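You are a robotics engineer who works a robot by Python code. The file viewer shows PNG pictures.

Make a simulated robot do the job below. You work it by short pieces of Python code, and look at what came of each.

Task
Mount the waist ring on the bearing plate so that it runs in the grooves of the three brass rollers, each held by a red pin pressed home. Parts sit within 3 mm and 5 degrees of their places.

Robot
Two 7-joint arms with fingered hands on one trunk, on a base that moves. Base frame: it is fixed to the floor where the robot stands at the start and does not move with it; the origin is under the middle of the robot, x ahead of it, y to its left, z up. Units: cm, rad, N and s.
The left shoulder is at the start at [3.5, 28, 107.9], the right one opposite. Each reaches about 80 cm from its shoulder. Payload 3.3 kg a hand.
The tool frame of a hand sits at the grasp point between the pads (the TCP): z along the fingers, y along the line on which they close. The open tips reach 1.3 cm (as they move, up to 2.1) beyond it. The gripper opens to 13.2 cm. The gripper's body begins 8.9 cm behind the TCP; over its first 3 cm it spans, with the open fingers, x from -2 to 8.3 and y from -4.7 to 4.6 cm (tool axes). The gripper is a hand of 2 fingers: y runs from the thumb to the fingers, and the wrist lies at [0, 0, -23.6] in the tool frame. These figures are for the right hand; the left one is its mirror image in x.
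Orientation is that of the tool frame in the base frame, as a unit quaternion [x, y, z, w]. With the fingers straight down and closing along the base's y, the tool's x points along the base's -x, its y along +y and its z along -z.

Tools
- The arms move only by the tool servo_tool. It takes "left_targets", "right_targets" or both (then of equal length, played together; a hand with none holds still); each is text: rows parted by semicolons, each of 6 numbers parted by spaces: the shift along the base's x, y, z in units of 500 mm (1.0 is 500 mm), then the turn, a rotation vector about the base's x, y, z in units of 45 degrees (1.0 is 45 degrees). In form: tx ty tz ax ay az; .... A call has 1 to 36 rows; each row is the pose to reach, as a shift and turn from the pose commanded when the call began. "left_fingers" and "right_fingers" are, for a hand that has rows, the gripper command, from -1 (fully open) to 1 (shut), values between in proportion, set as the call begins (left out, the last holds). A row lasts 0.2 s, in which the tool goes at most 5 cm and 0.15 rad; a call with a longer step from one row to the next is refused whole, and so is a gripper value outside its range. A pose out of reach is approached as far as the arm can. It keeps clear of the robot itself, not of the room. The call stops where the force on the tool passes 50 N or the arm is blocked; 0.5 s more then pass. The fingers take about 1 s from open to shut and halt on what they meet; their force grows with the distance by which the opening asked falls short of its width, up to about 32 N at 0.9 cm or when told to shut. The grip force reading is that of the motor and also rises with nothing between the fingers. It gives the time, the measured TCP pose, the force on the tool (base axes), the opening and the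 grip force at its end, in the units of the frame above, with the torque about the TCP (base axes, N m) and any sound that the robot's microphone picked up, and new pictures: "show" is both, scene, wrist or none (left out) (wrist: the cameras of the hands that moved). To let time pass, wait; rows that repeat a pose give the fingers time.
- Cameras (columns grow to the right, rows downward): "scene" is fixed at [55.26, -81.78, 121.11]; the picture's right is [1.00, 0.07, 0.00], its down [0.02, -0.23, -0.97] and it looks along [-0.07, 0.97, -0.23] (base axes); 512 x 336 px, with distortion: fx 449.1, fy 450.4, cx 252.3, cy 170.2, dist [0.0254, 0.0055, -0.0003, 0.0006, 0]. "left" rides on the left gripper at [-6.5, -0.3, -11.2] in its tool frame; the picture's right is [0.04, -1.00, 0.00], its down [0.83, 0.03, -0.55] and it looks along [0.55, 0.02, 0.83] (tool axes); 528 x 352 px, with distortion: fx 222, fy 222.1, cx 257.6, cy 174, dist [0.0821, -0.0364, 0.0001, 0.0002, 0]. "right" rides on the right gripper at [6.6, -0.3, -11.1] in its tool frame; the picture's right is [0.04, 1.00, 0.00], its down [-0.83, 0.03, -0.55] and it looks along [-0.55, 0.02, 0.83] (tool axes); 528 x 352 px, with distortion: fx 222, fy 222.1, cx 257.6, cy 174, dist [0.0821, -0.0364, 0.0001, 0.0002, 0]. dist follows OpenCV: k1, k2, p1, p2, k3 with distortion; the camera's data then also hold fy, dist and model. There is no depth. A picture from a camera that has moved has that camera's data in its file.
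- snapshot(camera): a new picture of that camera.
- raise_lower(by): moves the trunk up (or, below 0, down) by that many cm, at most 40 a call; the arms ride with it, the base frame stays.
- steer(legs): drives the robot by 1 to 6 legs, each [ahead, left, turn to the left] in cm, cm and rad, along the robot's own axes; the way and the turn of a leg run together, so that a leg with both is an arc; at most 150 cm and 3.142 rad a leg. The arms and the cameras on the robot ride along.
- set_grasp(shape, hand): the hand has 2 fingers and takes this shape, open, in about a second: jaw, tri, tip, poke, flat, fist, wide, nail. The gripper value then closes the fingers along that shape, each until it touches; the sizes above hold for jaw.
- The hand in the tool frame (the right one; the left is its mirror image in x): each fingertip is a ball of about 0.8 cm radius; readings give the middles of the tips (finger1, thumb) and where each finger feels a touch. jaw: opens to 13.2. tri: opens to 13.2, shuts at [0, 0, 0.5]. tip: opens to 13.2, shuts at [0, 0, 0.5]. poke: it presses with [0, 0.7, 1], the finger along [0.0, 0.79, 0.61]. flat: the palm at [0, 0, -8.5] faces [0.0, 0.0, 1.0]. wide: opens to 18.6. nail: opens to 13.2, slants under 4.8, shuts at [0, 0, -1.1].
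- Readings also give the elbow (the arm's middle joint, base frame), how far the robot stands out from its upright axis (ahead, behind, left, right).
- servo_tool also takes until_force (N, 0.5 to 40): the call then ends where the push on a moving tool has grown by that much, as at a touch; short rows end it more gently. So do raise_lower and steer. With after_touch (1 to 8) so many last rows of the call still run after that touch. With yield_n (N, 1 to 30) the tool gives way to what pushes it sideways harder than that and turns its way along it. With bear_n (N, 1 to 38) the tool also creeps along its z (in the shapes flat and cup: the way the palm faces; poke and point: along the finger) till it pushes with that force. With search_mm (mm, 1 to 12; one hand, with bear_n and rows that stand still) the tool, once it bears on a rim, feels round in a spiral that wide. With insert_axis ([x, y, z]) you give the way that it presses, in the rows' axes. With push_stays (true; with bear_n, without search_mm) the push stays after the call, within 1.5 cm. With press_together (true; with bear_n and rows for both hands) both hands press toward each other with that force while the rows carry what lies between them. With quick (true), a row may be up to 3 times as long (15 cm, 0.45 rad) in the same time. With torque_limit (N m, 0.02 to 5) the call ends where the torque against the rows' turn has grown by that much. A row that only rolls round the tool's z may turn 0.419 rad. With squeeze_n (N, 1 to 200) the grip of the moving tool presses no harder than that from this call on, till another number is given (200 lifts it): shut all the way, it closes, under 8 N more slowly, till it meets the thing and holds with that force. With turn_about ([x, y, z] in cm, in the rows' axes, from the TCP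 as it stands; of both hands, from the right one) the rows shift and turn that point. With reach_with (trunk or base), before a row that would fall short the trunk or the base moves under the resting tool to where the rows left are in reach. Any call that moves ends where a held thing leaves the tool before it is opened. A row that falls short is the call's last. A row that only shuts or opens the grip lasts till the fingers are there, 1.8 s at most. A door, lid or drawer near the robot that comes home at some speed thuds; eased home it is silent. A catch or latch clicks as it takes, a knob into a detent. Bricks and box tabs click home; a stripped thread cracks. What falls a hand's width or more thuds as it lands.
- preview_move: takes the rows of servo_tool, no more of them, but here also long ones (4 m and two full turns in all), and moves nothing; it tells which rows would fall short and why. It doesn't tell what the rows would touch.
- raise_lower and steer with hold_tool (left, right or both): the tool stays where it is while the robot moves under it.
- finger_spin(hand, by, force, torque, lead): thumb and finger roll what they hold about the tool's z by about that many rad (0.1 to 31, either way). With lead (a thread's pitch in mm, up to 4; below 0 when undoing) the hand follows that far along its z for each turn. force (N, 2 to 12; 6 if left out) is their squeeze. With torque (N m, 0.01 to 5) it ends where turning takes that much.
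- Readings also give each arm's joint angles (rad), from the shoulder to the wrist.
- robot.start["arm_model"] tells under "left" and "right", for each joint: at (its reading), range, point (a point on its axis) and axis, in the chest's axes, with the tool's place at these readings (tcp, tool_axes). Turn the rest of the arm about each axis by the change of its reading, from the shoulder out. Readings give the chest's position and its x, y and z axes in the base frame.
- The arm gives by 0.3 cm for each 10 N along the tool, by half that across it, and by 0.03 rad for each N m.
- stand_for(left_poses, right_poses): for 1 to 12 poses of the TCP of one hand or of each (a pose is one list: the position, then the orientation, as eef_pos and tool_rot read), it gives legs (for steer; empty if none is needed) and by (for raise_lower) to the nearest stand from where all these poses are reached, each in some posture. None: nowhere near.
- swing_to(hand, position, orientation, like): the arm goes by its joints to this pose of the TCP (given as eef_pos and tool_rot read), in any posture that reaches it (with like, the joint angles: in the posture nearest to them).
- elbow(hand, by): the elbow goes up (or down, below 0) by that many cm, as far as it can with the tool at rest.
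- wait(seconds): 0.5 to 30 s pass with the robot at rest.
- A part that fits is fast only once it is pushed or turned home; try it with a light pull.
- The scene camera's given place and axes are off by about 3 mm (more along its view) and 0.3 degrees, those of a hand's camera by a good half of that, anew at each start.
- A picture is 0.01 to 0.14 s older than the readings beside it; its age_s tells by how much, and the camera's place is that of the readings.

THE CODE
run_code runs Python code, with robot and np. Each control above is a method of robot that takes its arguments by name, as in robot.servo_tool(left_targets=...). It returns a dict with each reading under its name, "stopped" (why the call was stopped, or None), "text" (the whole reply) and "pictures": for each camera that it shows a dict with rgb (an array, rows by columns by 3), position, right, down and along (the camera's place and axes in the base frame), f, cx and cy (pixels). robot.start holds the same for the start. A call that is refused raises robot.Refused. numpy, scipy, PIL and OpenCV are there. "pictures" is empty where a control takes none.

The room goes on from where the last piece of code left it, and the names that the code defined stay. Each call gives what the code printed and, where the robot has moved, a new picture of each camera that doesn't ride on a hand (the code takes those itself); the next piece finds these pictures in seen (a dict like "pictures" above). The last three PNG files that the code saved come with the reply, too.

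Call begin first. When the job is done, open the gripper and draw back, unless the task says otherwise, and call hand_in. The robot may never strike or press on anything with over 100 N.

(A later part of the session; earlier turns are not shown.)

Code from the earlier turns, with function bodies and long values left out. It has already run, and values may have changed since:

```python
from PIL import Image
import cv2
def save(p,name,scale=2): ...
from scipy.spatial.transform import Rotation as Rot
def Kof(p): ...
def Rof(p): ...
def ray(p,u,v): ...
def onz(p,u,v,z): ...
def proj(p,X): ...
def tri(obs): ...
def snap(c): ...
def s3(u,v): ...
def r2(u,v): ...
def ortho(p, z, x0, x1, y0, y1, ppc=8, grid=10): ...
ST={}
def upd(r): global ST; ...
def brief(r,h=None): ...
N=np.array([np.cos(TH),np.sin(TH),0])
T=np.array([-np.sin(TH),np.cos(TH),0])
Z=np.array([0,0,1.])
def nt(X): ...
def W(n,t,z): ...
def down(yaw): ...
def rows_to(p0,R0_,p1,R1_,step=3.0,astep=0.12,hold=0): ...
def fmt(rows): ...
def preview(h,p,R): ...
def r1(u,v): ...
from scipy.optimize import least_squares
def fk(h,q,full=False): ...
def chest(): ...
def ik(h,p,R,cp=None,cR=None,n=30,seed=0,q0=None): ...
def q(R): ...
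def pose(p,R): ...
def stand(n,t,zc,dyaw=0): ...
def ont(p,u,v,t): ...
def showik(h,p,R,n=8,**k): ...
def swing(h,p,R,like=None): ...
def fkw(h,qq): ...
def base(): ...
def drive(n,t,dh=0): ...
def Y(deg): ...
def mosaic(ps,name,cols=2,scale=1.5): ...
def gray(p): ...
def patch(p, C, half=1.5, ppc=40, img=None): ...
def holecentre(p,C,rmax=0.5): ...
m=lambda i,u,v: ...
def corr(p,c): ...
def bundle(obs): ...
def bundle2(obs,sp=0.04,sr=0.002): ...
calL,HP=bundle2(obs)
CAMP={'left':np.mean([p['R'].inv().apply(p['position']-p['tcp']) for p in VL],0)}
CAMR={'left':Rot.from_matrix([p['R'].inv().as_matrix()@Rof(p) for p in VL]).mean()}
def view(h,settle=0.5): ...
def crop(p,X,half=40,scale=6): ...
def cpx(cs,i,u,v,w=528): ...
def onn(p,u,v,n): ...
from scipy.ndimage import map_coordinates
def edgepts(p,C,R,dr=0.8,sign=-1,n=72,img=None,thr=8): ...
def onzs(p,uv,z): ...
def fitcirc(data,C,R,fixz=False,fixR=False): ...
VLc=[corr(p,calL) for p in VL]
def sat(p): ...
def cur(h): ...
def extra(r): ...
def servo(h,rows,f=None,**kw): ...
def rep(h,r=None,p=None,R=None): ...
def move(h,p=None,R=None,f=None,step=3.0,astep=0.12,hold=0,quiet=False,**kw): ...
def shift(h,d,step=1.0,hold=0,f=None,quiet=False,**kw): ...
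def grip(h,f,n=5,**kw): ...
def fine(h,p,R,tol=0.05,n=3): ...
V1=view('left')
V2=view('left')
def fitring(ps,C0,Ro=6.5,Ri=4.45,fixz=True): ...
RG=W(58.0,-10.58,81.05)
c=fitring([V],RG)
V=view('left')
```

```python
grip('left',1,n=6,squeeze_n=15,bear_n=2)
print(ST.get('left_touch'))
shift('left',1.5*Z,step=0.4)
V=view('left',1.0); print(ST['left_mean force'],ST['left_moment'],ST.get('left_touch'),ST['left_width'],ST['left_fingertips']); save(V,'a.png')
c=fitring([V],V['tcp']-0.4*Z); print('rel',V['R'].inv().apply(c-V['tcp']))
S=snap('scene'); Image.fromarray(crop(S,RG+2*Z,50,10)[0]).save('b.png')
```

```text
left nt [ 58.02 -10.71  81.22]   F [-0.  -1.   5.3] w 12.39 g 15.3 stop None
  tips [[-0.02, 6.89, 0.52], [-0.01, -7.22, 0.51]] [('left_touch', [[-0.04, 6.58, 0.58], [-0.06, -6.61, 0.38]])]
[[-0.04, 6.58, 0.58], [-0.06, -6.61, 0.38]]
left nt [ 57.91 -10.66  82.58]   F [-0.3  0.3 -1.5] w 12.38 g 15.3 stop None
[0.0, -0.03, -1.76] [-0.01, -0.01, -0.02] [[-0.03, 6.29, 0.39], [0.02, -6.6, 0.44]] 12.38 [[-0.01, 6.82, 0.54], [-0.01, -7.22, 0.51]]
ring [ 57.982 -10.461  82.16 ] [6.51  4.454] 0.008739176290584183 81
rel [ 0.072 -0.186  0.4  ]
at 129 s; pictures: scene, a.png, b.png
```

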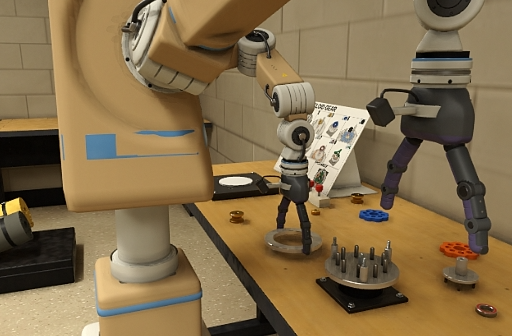

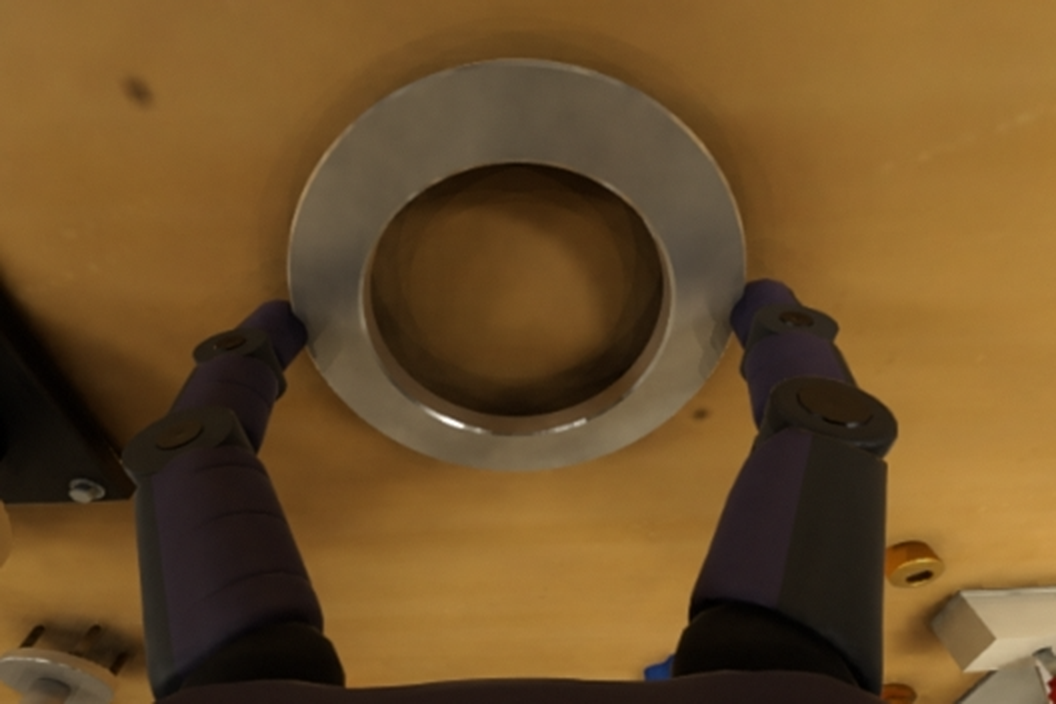

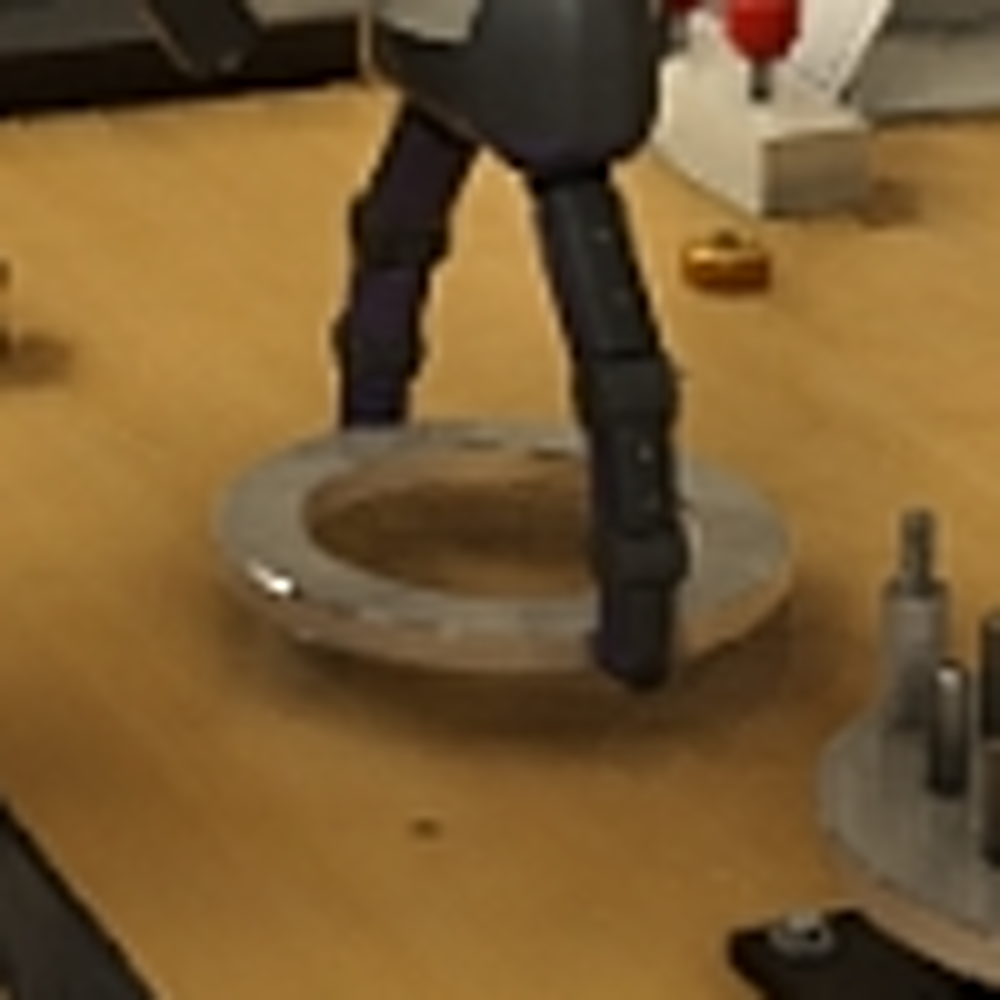

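```python
move('left',W(58,-10.7,88),Y(180),step=1.0)
move('left',W(60.9,40.5,88),Y(180),step=1.6)
print(ST['left_joint angles'],ST.get('left_touch'))
move('left',W(60.95,40.5,85.2),Y(180),step=0.7)
V=view('left'); save(V,'a.png'); print(ST['left_mean force'],ST.get('left_touch'))
for k in HP:
    uv,C=holecentre(V,HP[k]); print(k,uv,nt(C-HP[k]))
```

```text
!! ['stopped in row 3 (left hand): the held thing left the tool; the commanded pose is now the measured one']
left nt [ 57.93 -10.73  84.  ] err [-0.07 -0.03 -4.  ] rerr 0.004 F [ 0.1 -0.4  0.2] w 6.69 g 0.1 stop stopped in row 3 (left hand): the held thing left the tool; the commanded pose is now the measured one
left nt [61.03 40.54 87.91] err [ 0.13  0.04 -0.09] rerr 0.003 F [-0.3  0.3 -0.1] w 0.0 g 15.2 stop None
[1.845, 1.087, -2.211, 1.299, -1.197, 0.22, 0.199] None
left nt [60.97 40.66 85.26] err [0.02 0.16 0.06] rerr 0.001 F [-0.  -0.1 -0.2] w 0.0 g 15.1 stop None
[-0.07, -0.09, 0.16] None
H1 [137.376  81.438] [-0.04  -0.009  0.   ]
H2 [369.225  70.824] [-0.048 -0.02   0.   ]
H3 [259.386 219.826] [-0.04  -0.014  0.   ]
at 140 s; pictures: scene, a.png
```

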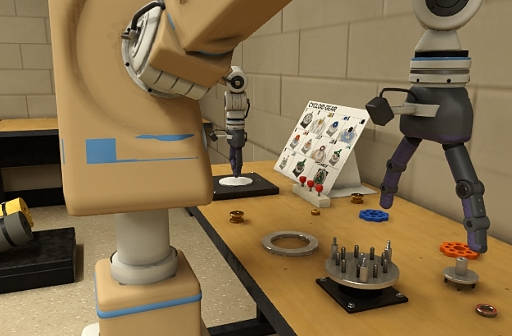

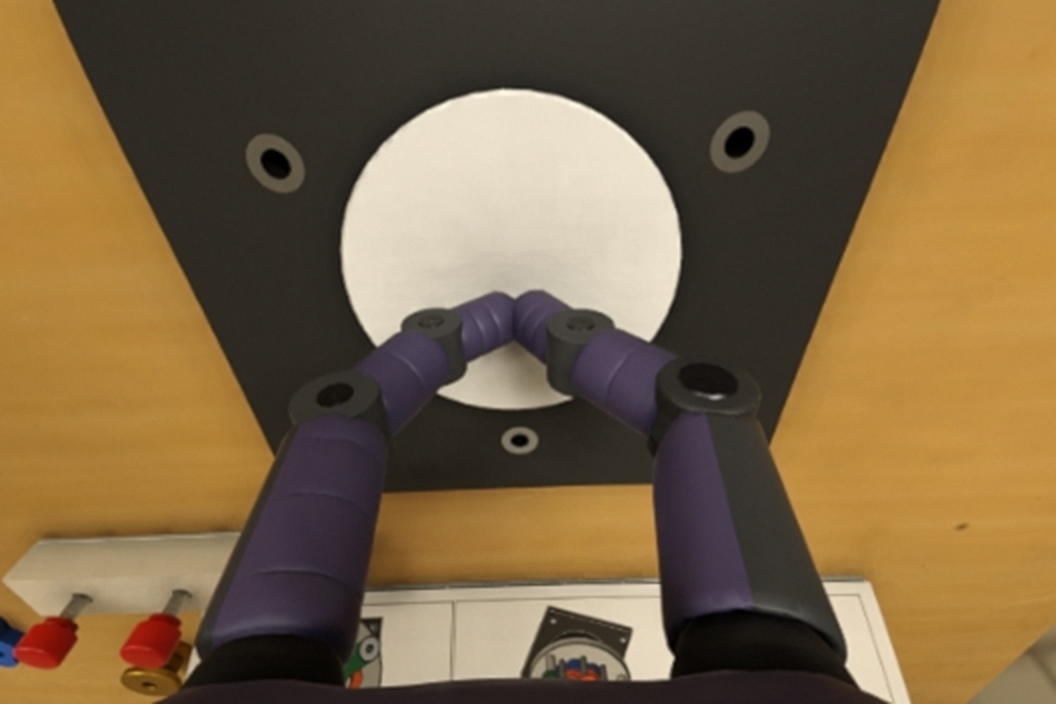

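```python
class Halt(Exception): pass
def servo(h,rows,f=None,ok=False,**kw):
    k={h+'_targets':fmt(rows)}
    if f is not None: k[h+'_fingers']=float(f)
    r=upd(robot.servo_tool(**k,**kw)); ex=extra(r)
    if ex: print('  !!',ex)
    txt=' '.join(ex)
    if not ok and ('left the tool' in txt or 'out of reach' in txt or (r['stopped'] and not any(x in kw for x in ('until_force','search_mm','torque_limit')))):
        rep(h,r); raise Halt(txt)
    return r
move('left',W(60.9,40.5,90),Y(180))
upd(robot.set_grasp(shape='nail',hand='left'))
move('left',W(57.5,-8,89),Y(180),f=0.45)
V=view('left'); RG=fitring([V],W(57.3,-10.0,81.0)); RG=fitring([V],RG); save(V,'a.png'); print(ST['left_width'],ST['left_fingertips'])
```

```text
left nt [60.79 40.54 90.25] err [-0.11  0.04  0.25] rerr 0.008 F [ 0.3  0.4 -0.3] w 0.0 g 14.7 stop None
left nt [57.6  -8.22 88.98] err [ 0.1  -0.22 -0.02] rerr 0.004 F [ 0.5 -0.  -0.9] w 3.66 g 0.1 stop None
ring [57.944 -9.041 81.   ] [6.491 4.438] 0.009256808024191265 75
ring [57.944 -9.041 81.   ] [6.49  4.437] 0.009583905914853474 75
3.66 [[-0.03, 2.58, -1.12], [-0.03, -2.64, -1.1]]
at 146 s; pictures: scene, a.png
```

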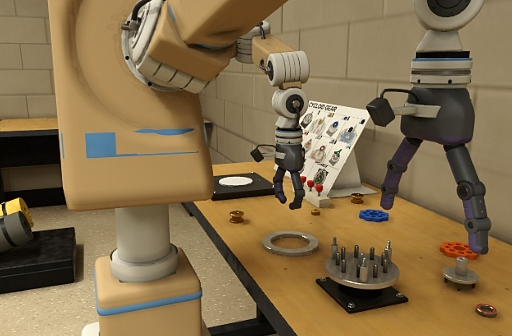

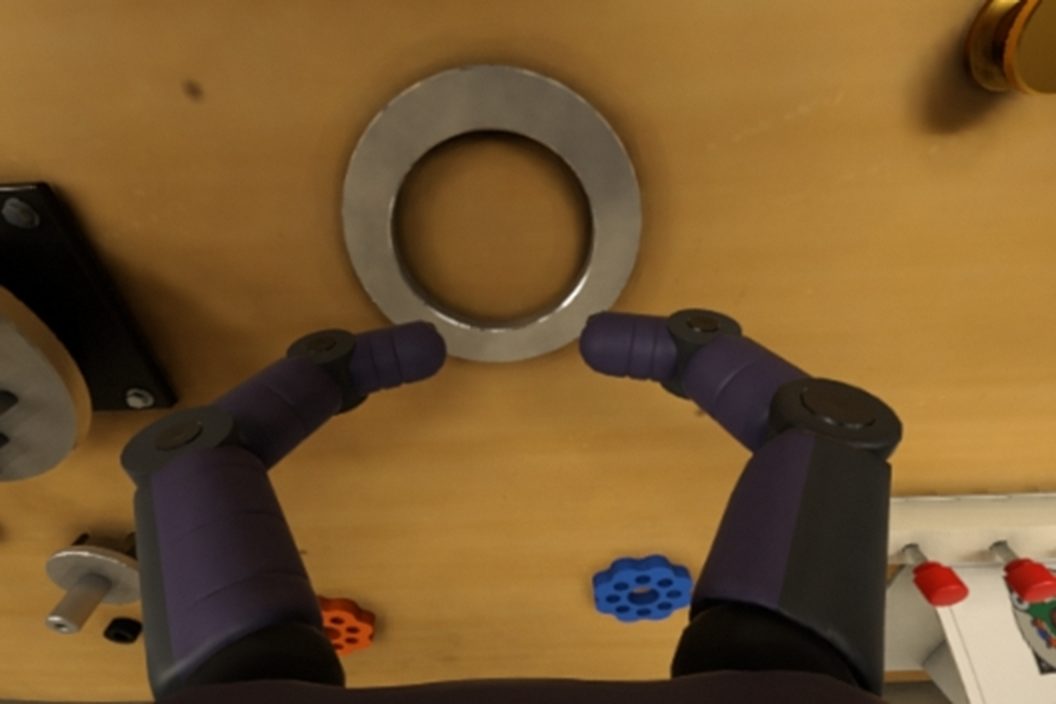

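```python
G=RG+5.47*T; G[2]=82.0
move('left',G,Y(180),f=0.5); fine('left',G,Y(180))
V=view('left'); c=fitring([V],RG); print('rel',V['R'].inv().apply(c-V['tcp']))
shift('left',-3*Z,step=0.2,until_force=3)
V=view('left'); rep('left'); print(ST.get('left_touch'),ST['left_fingertips']); save(V,'a.png')
S=snap('scene'); Image.fromarray(crop(S,RG+2*Z,50,10)[0]).save('b.png')
```

```text
left nt [57.89 -3.53 81.84] err [-0.05  0.04 -0.16] rerr 0.005 F [-0.3  1.2  0.6] w 3.26 g 0.1 stop None
left nt [57.85 -3.59 81.99] err [-0.09 -0.02 -0.01] rerr 0.006 F [-0.9  0.4 -0.4] w 3.26 g 0.1 stop None
ring [57.902 -9.009 81.   ] [6.435 4.424] 0.00889459268567272 77
rel [0.051 5.402 1.026]
  !! ["stopped in row 13 (left hand): the force on the tool changed by as much as was asked; the commanded pose now lies on the row's line, as far along as the tool got"]
left nt [57.85 -3.51 79.62]   F [0.6 0.3 0.2] w 3.29 g 0.0 stop stopped in row 13 (left hand): the force on the tool changed by as much as was asked; the commanded pose now lies on the row's line, as far along as the tool got
left nt [57.85 -3.52 79.63]   F [-0.1 -0.6 -0.9] w 3.28 g 0.1 stop None
None [[0.01, 2.48, -1.03], [-0.05, -2.5, -1.17]]
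at 154 s; pictures: scene, a.png, b.png
```

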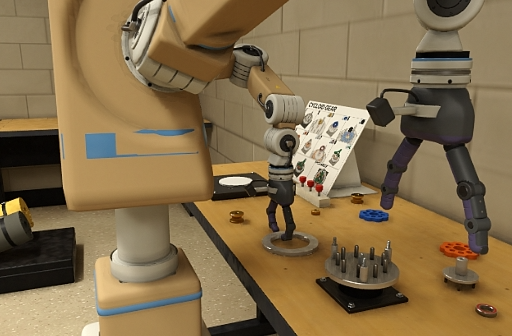

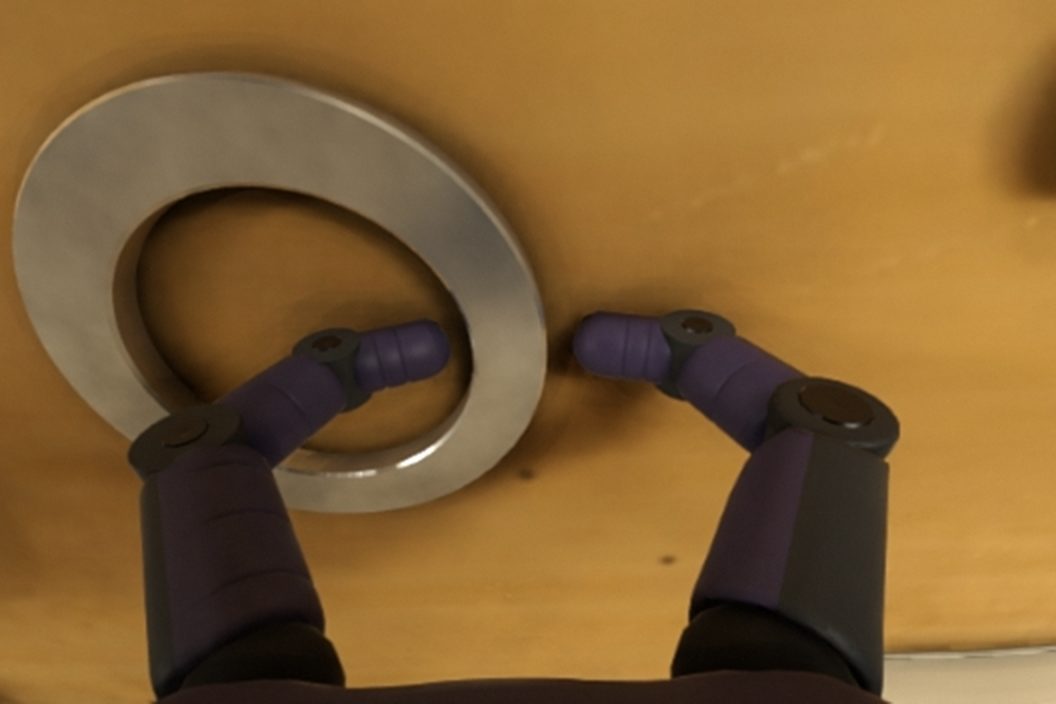

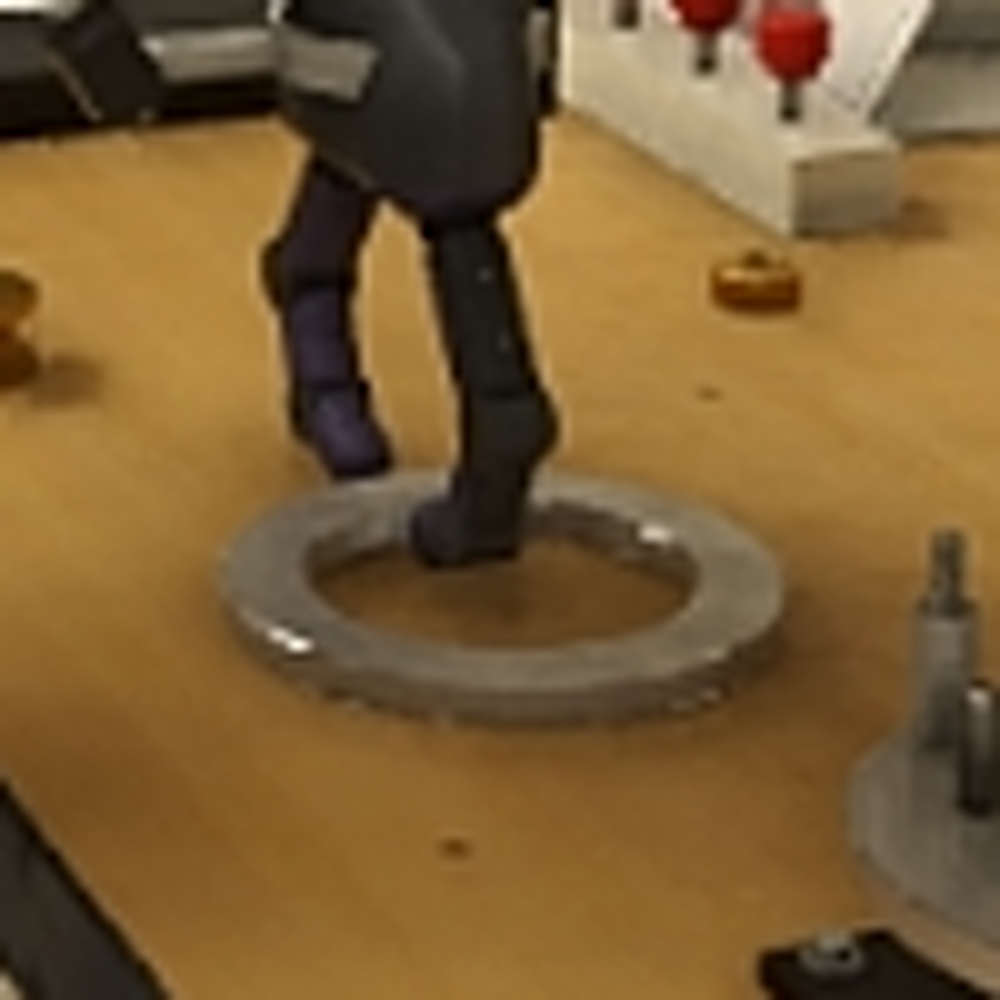

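```python
grip('left',None,n=6,bear_n=3)
grip('left',1,n=6,squeeze_n=20,bear_n=3)
Va=view('left'); 
shift('left',1.0*Z,step=0.25)
for i in range(2):
    V=view('left',1.5); print(ST['left_mean force'],ST['left_moment'],ST.get('left_touch'),ST['left_width'],ST['left_grasp_force'],ST['left_fingertips'])
mosaic([Va,V],'a.png')
S=snap('scene'); Image.fromarray(crop(S,RG+2*Z,50,10)[0]).save('b.png')
```

```text
left nt [57.85 -3.48 79.59]   F [-1.5 -1.1  3.5] w 3.3 g 0.1 stop None
  tips [[-0.03, 2.4, -1.08], [-0.05, -2.5, -1.17]] [('left_touch', [[0.0, 2.06, -0.25], [0.06, -2.48, -0.31]])]
left nt [57.84 -3.47 79.47]   F [0.5 2.6 5.8] w 1.63 g 20.2 stop None
  tips [[-0.03, 1.42, -1.17], [-0.02, -1.67, -1.28]] [('left_touch', [[-0.45, 0.82, -0.7], [0.06, -1.26, -1.09]])]
left nt [57.91 -3.58 80.27]   F [-0.5  0.2 -1.4] w 1.49 g 20.1 stop None
[0.04, -0.05, -1.35] [0.05, -0.02, -0.01] [[-0.15, 0.91, -0.96], [0.0, -1.11, -1.12]] 1.49 20.2 [[-0.03, 1.42, -1.08], [-0.03, -1.59, -1.2]]
[0.04, 0.03, -0.87] [0.02, 0.03, 0.01] [[-0.26, 0.84, -0.82], [0.08, -1.13, -1.16]] 1.49 20.0 [[-0.03, 1.42, -1.08], [-0.03, -1.59, -1.2]]
at 161 s; pictures: scene, a.png, b.png
```

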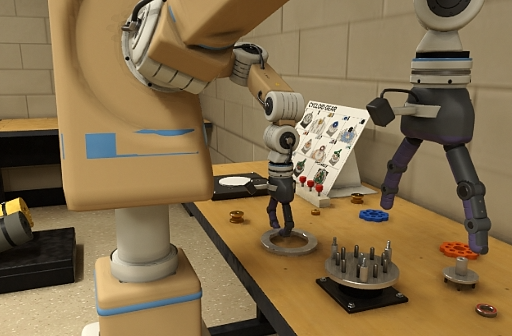

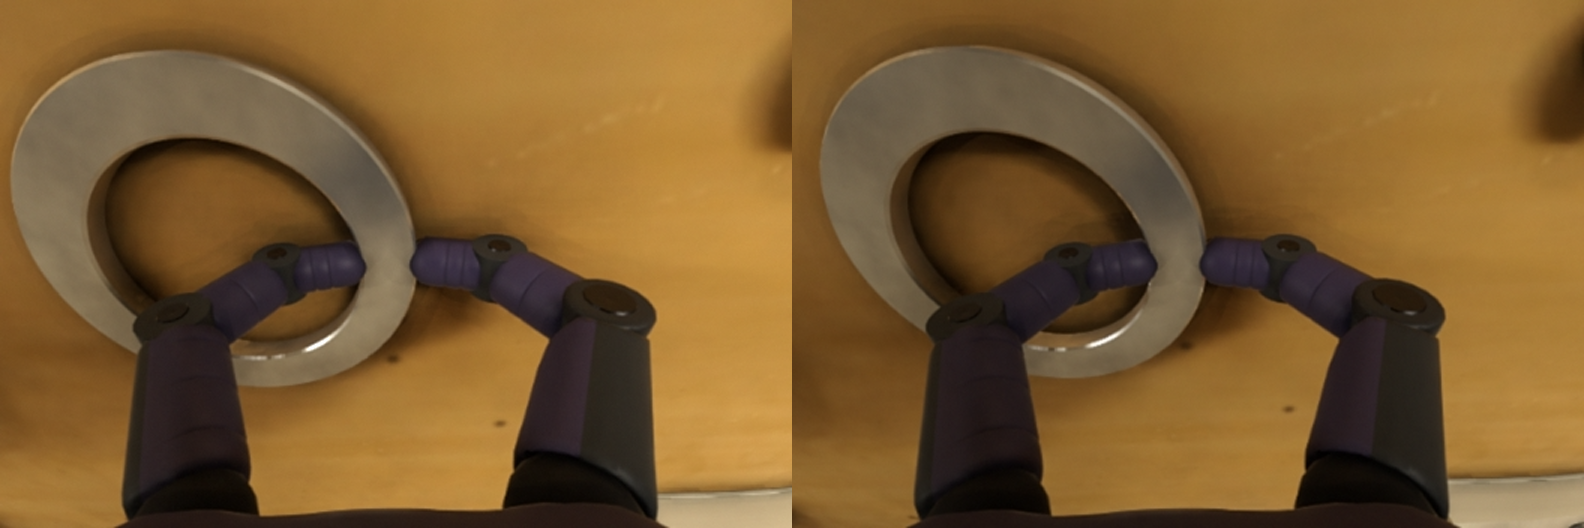

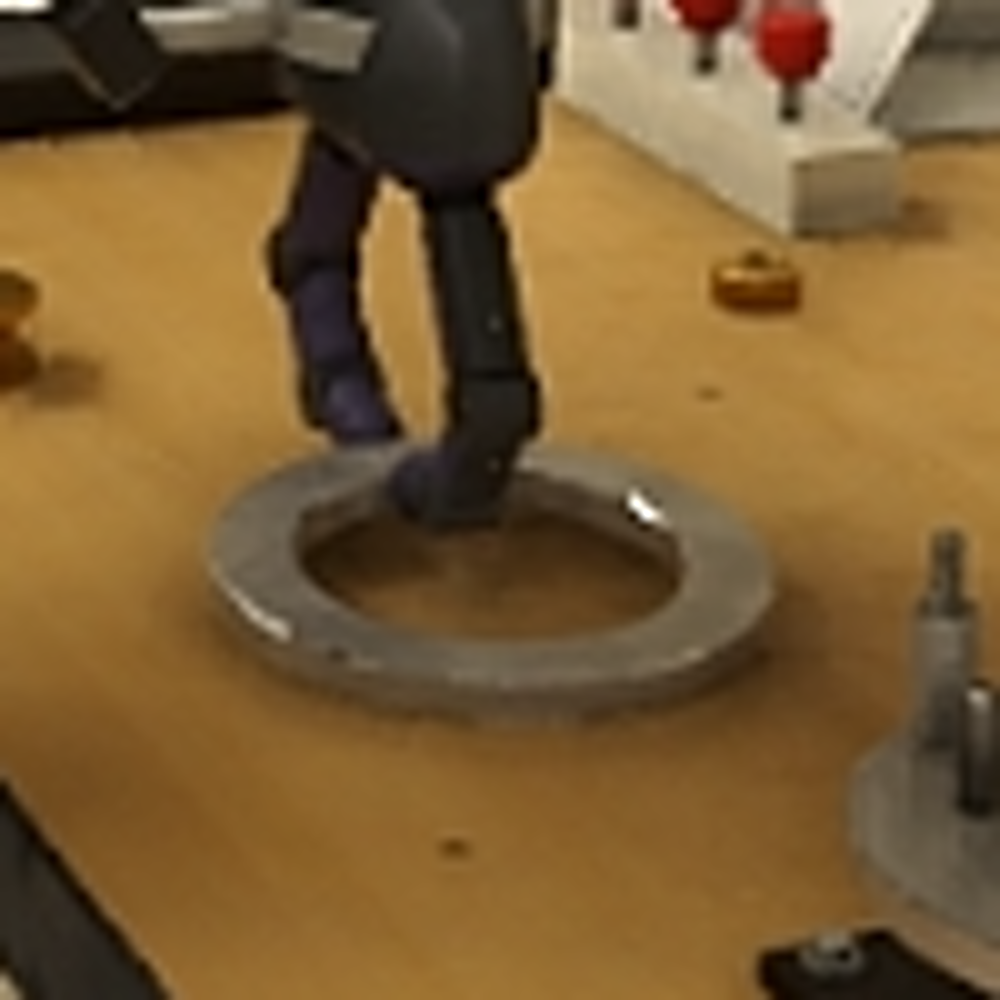

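```python
def rays(p,uv):
    n=cv2.undistortPoints(np.array(uv,float).reshape(-1,1,2),Kof(p),np.array(p['dist']))[:,0]
    return np.c_[n,np.ones(len(n))]@Rof(p).T
def fingermask(p):
    a=cv2.GaussianBlur(np.asarray(p['rgb']).astype(np.float32),(0,0),1.0)
    m=(a[...,2]>a[...,1]*1.02)|((a.max(2)<62)&(a[...,2]>0.6*a[...,0]))
    return cv2.dilate(m.astype(np.uint8),np.ones((7,7),np.uint8))>0
def ringpose(p,C0,rv0=(0,0),Ro=6.49,Ri=4.44,draw=None,dr0=0.8):
    x=np.r_[C0,rv0]; g=sat(p); fm=fingermask(p); o=np.array(p['position'])
    for it in range(4):
        Rm=Rot.from_rotvec(x[3]*N+x[4]*T); E=[]; dr=dr0 if it<2 else 0.35
        for R_,sg in ((Ro,-1),(Ri,1)):
            for a in np.linspace(0,2*np.pi,120,endpoint=False):
                d=Rm.apply(np.cos(a)*N+np.sin(a)*T); P=x[:3]+R_*d
                if -sg*(d@(P-o))<0.3: continue
                rr=np.linspace(R_-dr,R_+dr,61); uv=proj(p,x[:3]+rr[:,None]*d)
                if uv.min()<1 or uv[:,0].max()>526 or uv[:,1].max()>350: continue
                v=map_coordinates(g,[uv[:,1],uv[:,0]],order=1); v=np.convolve(np.pad(v,3,'edge'),np.ones(7)/7,'valid'); dv=sg*np.gradient(v); i=np.argmax(dv[2:-2])+2
                if sg*(v[min(60,i+10)]-v[max(0,i-10)])>25 and not fm[int(uv[i,1]+.5),int(uv[i,0]+.5)]: E.append((*uv[i],R_))
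        E=np.array(E); D=rays(p,E[:,:2])
        def f(x):
            nz=Rot.from_rotvec(x[3]*N+x[4]*T).apply(Z); P=o+D*(((x[:3]-o)@nz)/(D@nz))[:,None]
            return np.linalg.norm(P-x[:3],axis=1)-E[:,2]
        s=least_squares(f,x,loss='cauchy',f_scale=0.03); x=s.x
    print('ring',nt(x[:3]).round(2),'tilt deg about n,t',np.degrees(x[3:]).round(1),'in tool',p['R'].inv().apply(x[:3]-p['tcp']).round(2),'res %.3f'%np.median(np.abs(s.fun)),len(E))
    if draw:
        im=cv2.resize(np.asarray(p['rgb']).astype(np.uint8),None,fx=2,fy=2,interpolation=cv2.INTER_CUBIC)
        for u,v,_ in E: cv2.circle(im,(int(2*u+1),int(2*v+1)),1,(0,255,0),-1)
        Image.fromarray(im).save(draw)
    return x
xa=ringpose(Va,W(57.9,-9,81)); xb=ringpose(V,W(57.6,-9,81.4),(0.06,0))
V=view('left',5); xb=ringpose(V,xb[:3],xb[3:],draw='a.png'); print(ST['left_mean force'],ST.get('left_touch'),ST['left_width'])
```

```text
ring [57.84 -8.7  80.79] tilt deg about n,t [-0.3 -0.6] in tool [-0.01  5.24 -1.3 ] res 0.011 94
ring [57.75 -8.87 81.31] tilt deg about n,t [ 3.3 -0.5] in tool [-0.09  5.33 -0.9 ] res 0.011 101
ring [57.75 -8.85 81.3 ] tilt deg about n,t [ 3.2 -0.4] in tool [-0.09  5.31 -0.9 ] res 0.010 102
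[0.07, -0.04, -1.33] [[-0.17, 0.86, -0.88], [0.0, -1.13, -1.15]] 1.45
at 166 s; pictures: scene, a.png
```

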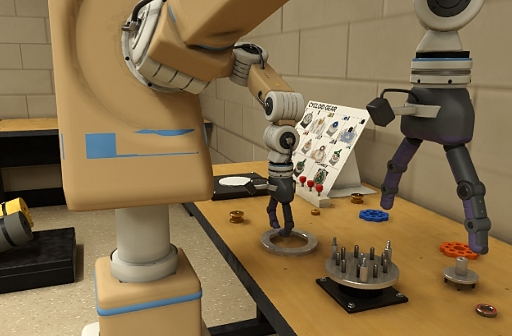

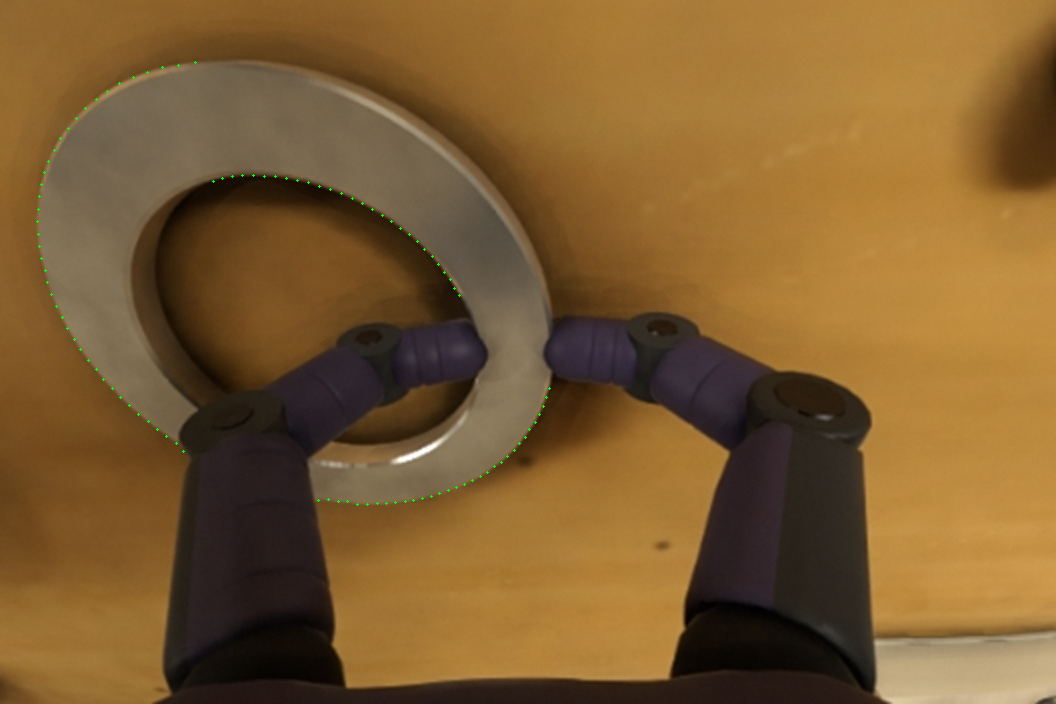

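```python
for i in range(2):
    shift('left',0.5*Z,step=0.15)
    V=view('left',2); xb=ringpose(V,xb[:3]+0.3*Z,xb[3:],draw='a.png'); print(ST['left_mean force'],ST['left_moment'],ST.get('left_touch'),ST['left_width'],'far edge top z %.2f'%(xb[2]-6.5*np.sin(xb[3])))
S=snap('scene'); Image.fromarray(crop(S,RG+2*Z,50,10)[0]).save('b.png')
```

```text
left nt [57.94 -3.41 80.87]   F [ 0.1  0.9 -1.9] w 1.44 g 20.2 stop None
ring [57.82 -8.71 81.53] tilt deg about n,t [ 5.7 -0.4] in tool [-0.13  5.31 -0.67] res 0.011 103
[-0.09, -0.15, -1.68] [0.08, 0.01, 0.02] [[-0.08, 0.87, -0.91], [-0.07, -1.0, -1.03]] 1.44 far edge top z 80.88
left nt [57.91 -3.45 81.24]   F [ 0.2  0.6 -2. ] w 1.44 g 20.0 stop None
ring [57.76 -8.69 81.67] tilt deg about n,t [ 7.1 -0.4] in tool [-0.14  5.25 -0.44] res 0.012 103
[0.31, 0.08, -1.43] [0.04, 0.04, -0.01] [[-0.13, 0.76, -0.77], [0.04, -1.1, -0.99]] 1.44 far edge top z 80.86
at 172 s; pictures: scene, a.png, b.png
```

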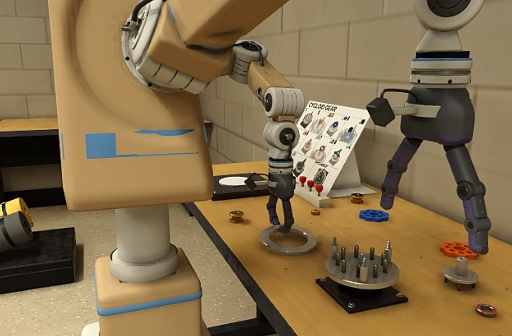

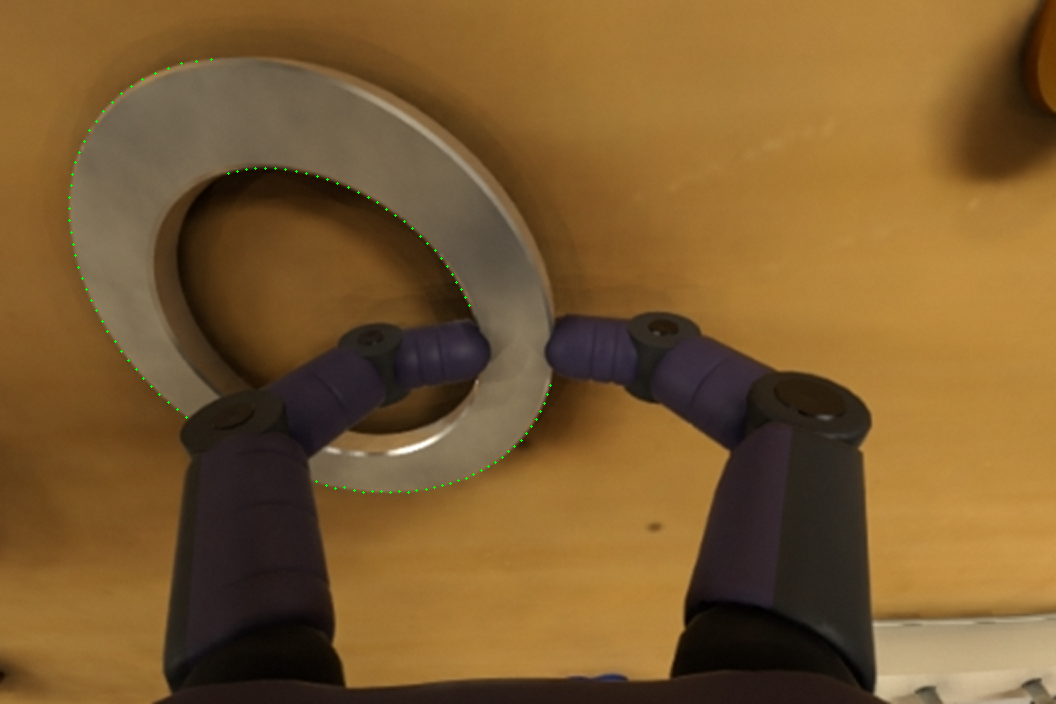

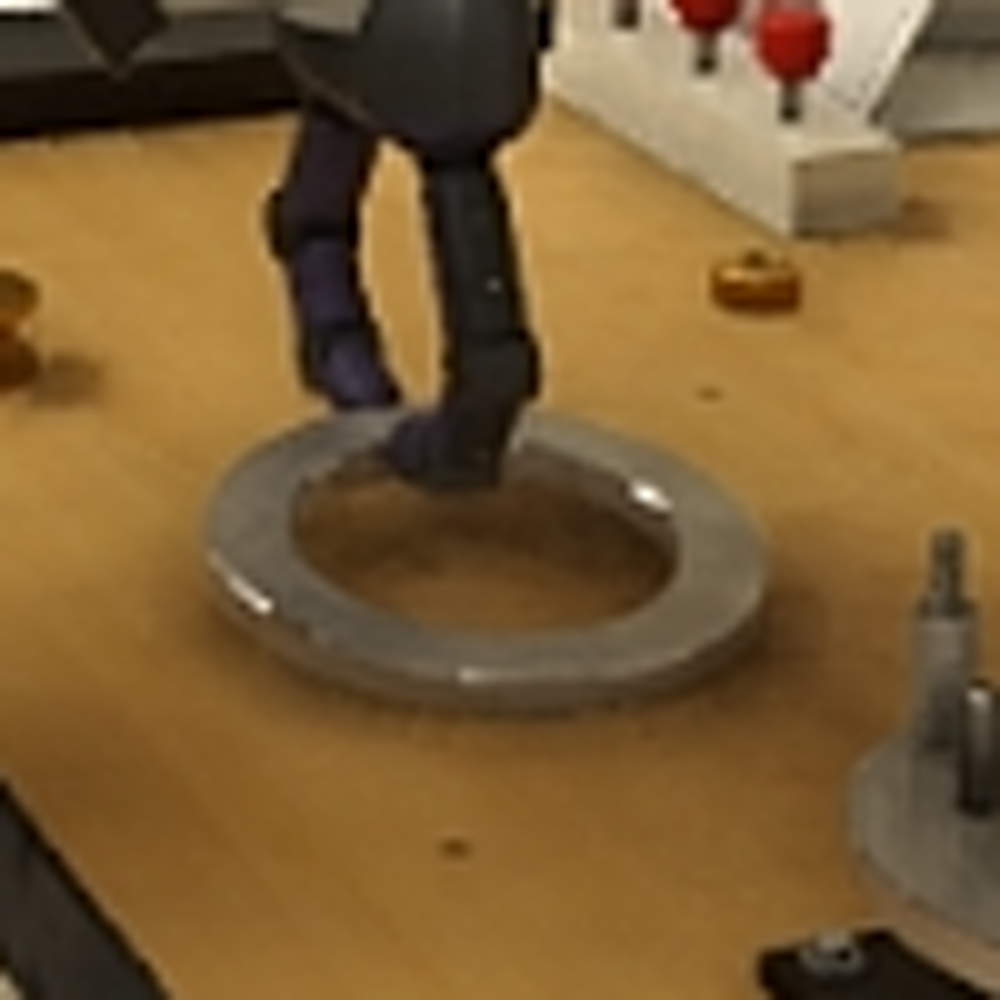

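```python
def orthont(p,z,n0,n1,t0,t1,ppc=20,grid=2):
    ns=np.arange(n1,n0,-1/ppc); ts=np.arange(t1,t0,-1/ppc); A,B=np.meshgrid(ns,ts,indexing='ij')
    P=A.reshape(-1,1)*N+B.reshape(-1,1)*T+z*Z
    c=(P-np.array(p['position']))@Rof(p); uv=proj(p,P).astype(np.float32)
    uv[(c[:,2]<=0)|((c[:,0]**2+c[:,1]**2)>2.3*c[:,2]**2)]=-10
    im=np.ascontiguousarray(cv2.remap(np.asarray(p['rgb']).astype(np.uint8),uv[:,0].reshape(A.shape),uv[:,1].reshape(A.shape),cv2.INTER_CUBIC))
    if grid:
        ov=im.copy()
        for x in np.arange(np.ceil(n0/grid)*grid,n1,grid):
            r=int(round((n1-x)*ppc)); cv2.line(ov,(0,r),(im.shape[1],r),(0,255,255),1)
            for I in (im,ov): cv2.putText(I,'%g'%x,(2,r-2),0,0.45,(0,255,255),1)
        for y in np.arange(np.ceil(t0/grid)*grid,t1,grid):
            r=int(round((t1-y)*ppc)); cv2.line(ov,(r,0),(r,im.shape[0]),(0,255,255),1)
            for I in (im,ov): cv2.putText(I,'%g'%y,(r+2,12),0,0.45,(0,255,255),1)
        im=cv2.addWeighted(im,0.75,ov,0.25,0)
    return im
Image.fromarray(orthont(VLc[14],82.06,44,84,4,56,24)).save('a.png')
Image.fromarray(orthont(V1,82.35,44,84,-20,32,24)).save('b.png')
```

```text
at 172 s; pictures: a.png, b.png
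```

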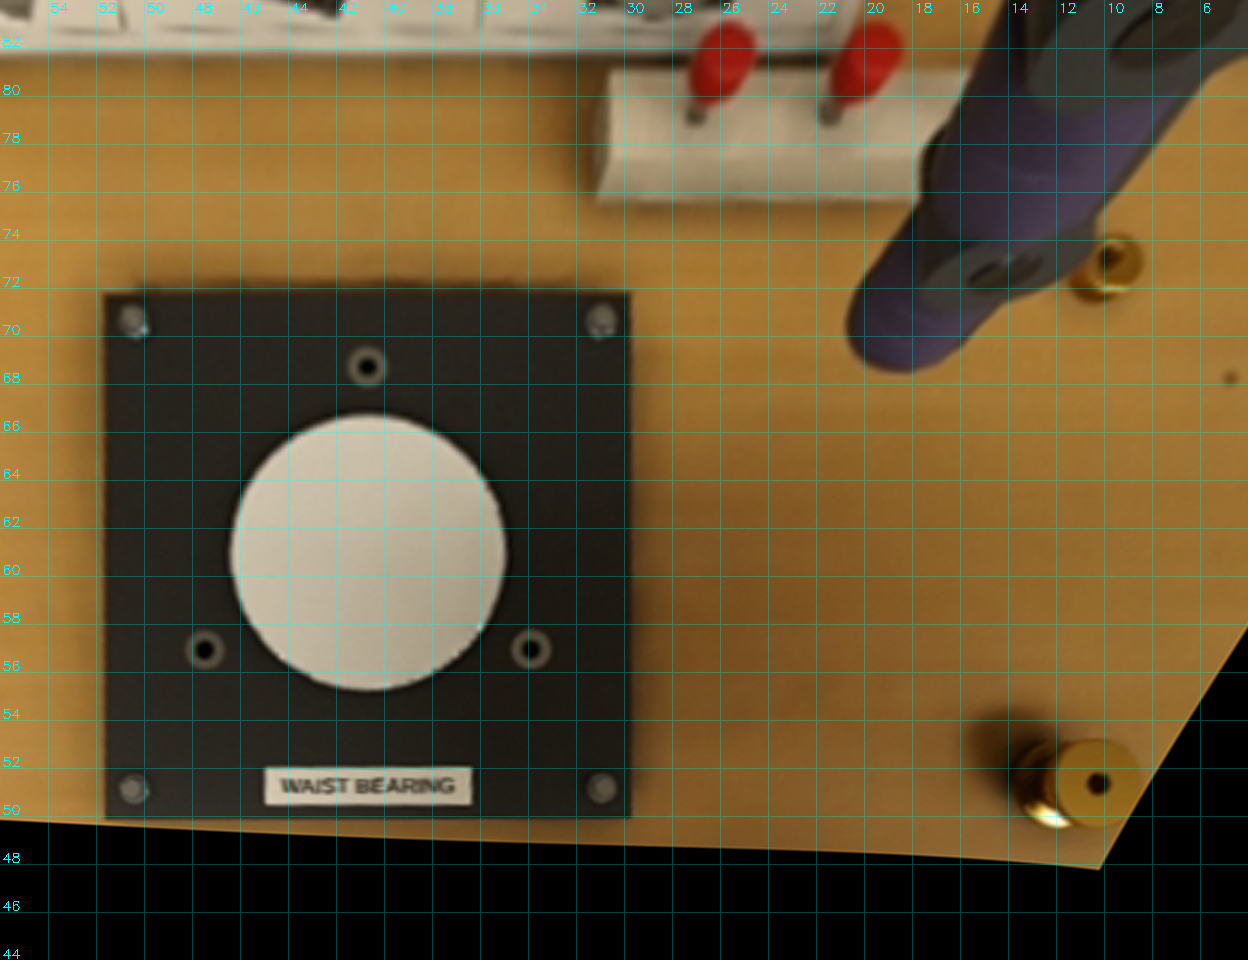

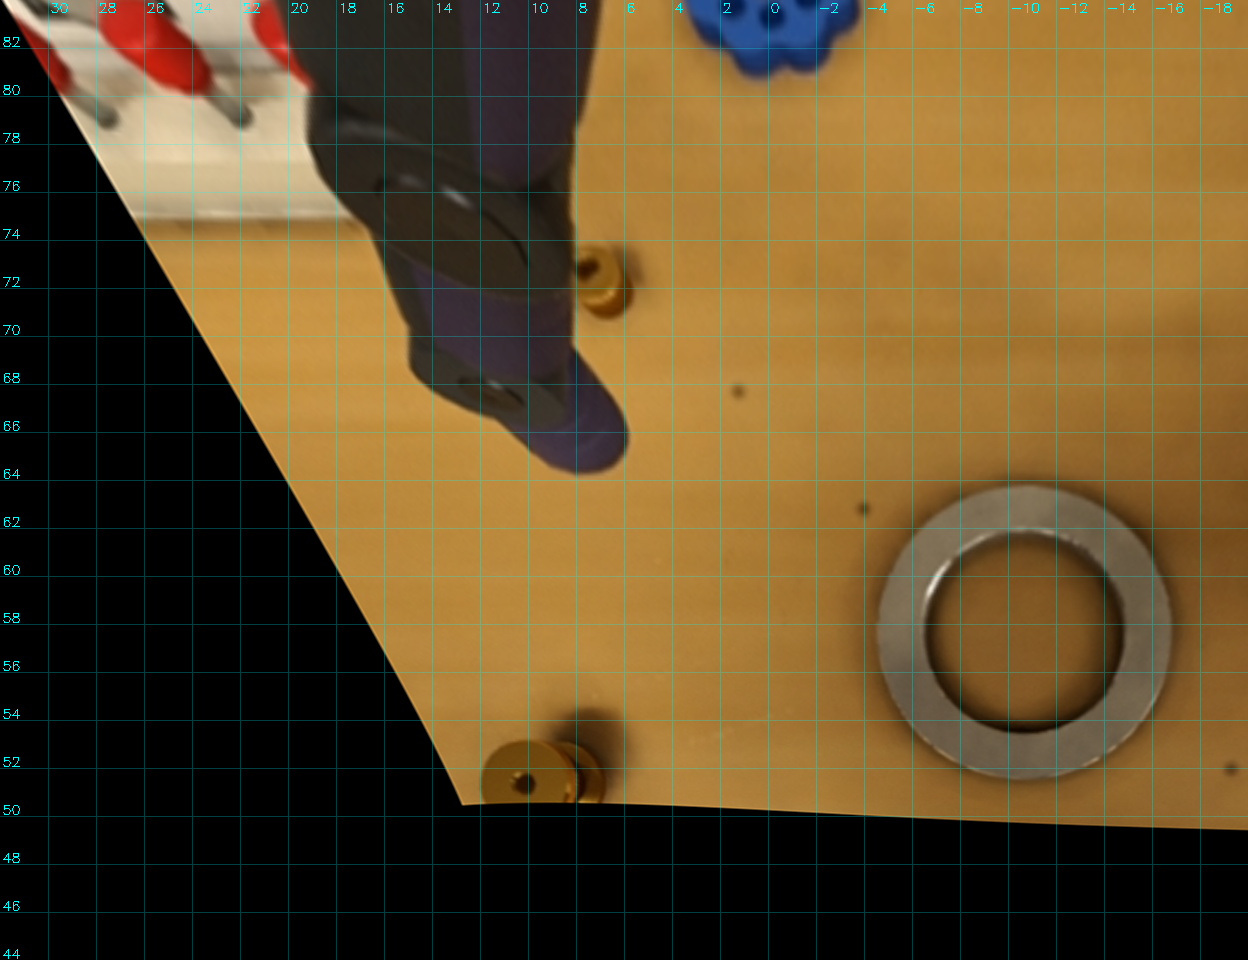

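```python
def ringcheck(draw='a.png',settle=0.7):
    global xb,RT
    V=view('left',settle); C=V['tcp']+V['R'].apply(RT[0]); nz=V['R'].apply(RT[1])
    xb=ringpose(V,C,(-(nz@T),nz@N),draw=draw)
    RT=(V['R'].inv().apply(xb[:3]-V['tcp']),V['R'].inv().apply(Rot.from_rotvec(xb[3]*N+xb[4]*T).apply(Z)))
    print('   F',ST['left_mean force'],'touch',ST.get('left_touch'),'w',ST['left_width'],'far top z %.2f'%(xb[2]-6.5*np.sin(xb[3])),'rel tilt %.1f'%np.degrees(np.arccos(-RT[1][2])),'top at grip (tool z) %.2f'%(RT[0][2]+(RT[0][:2]@RT[1][:2])/RT[1][2]))
    return V
RT=(V['R'].inv().apply(xb[:3]-V['tcp']),V['R'].inv().apply(Rot.from_rotvec(xb[3]*N+xb[4]*T).apply(Z)))
move('left',W(60.2,0,81.1),Y(180),step=0.4); ringcheck()
move('left',W(62.6,4,81.1),Y(180),step=0.4); V=ringcheck()
```

```text
left nt [60.21 -0.2  81.2 ] err [ 0.01 -0.2   0.1 ] rerr 0.003 F [-0.3  0.3 -2.2] w 1.46 g 20.5 stop None
ring [60.05 -5.44 81.64] tilt deg about n,t [ 7.3 -0.6] in tool [-0.16  5.24 -0.41] res 0.011 104
   F [0.05, 0.14, -1.24] touch [[0.09, 0.84, -0.82], [-0.06, -1.22, -0.91]] w 1.46 far top z 80.82 rel tilt 7.4 top at grip (tool z) -1.10
left nt [62.44  4.09 81.07] err [-0.16  0.09 -0.03] rerr 0.005 F [ 0.  -0.9 -0.7] w 1.45 g 19.9 stop None
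ring [62.27 -1.14 81.6 ] tilt deg about n,t [ 6.3 -0.3] in tool [-0.17  5.23 -0.5 ] res 0.010 104
   F [0.03, -0.02, -0.53] touch [[0.05, 0.86, -0.68], [0.0, -1.19, -0.87]] w 1.45 far top z 80.90 rel tilt 6.5 top at grip (tool z) -1.10
at 179 s; pictures: scene, a.png
```

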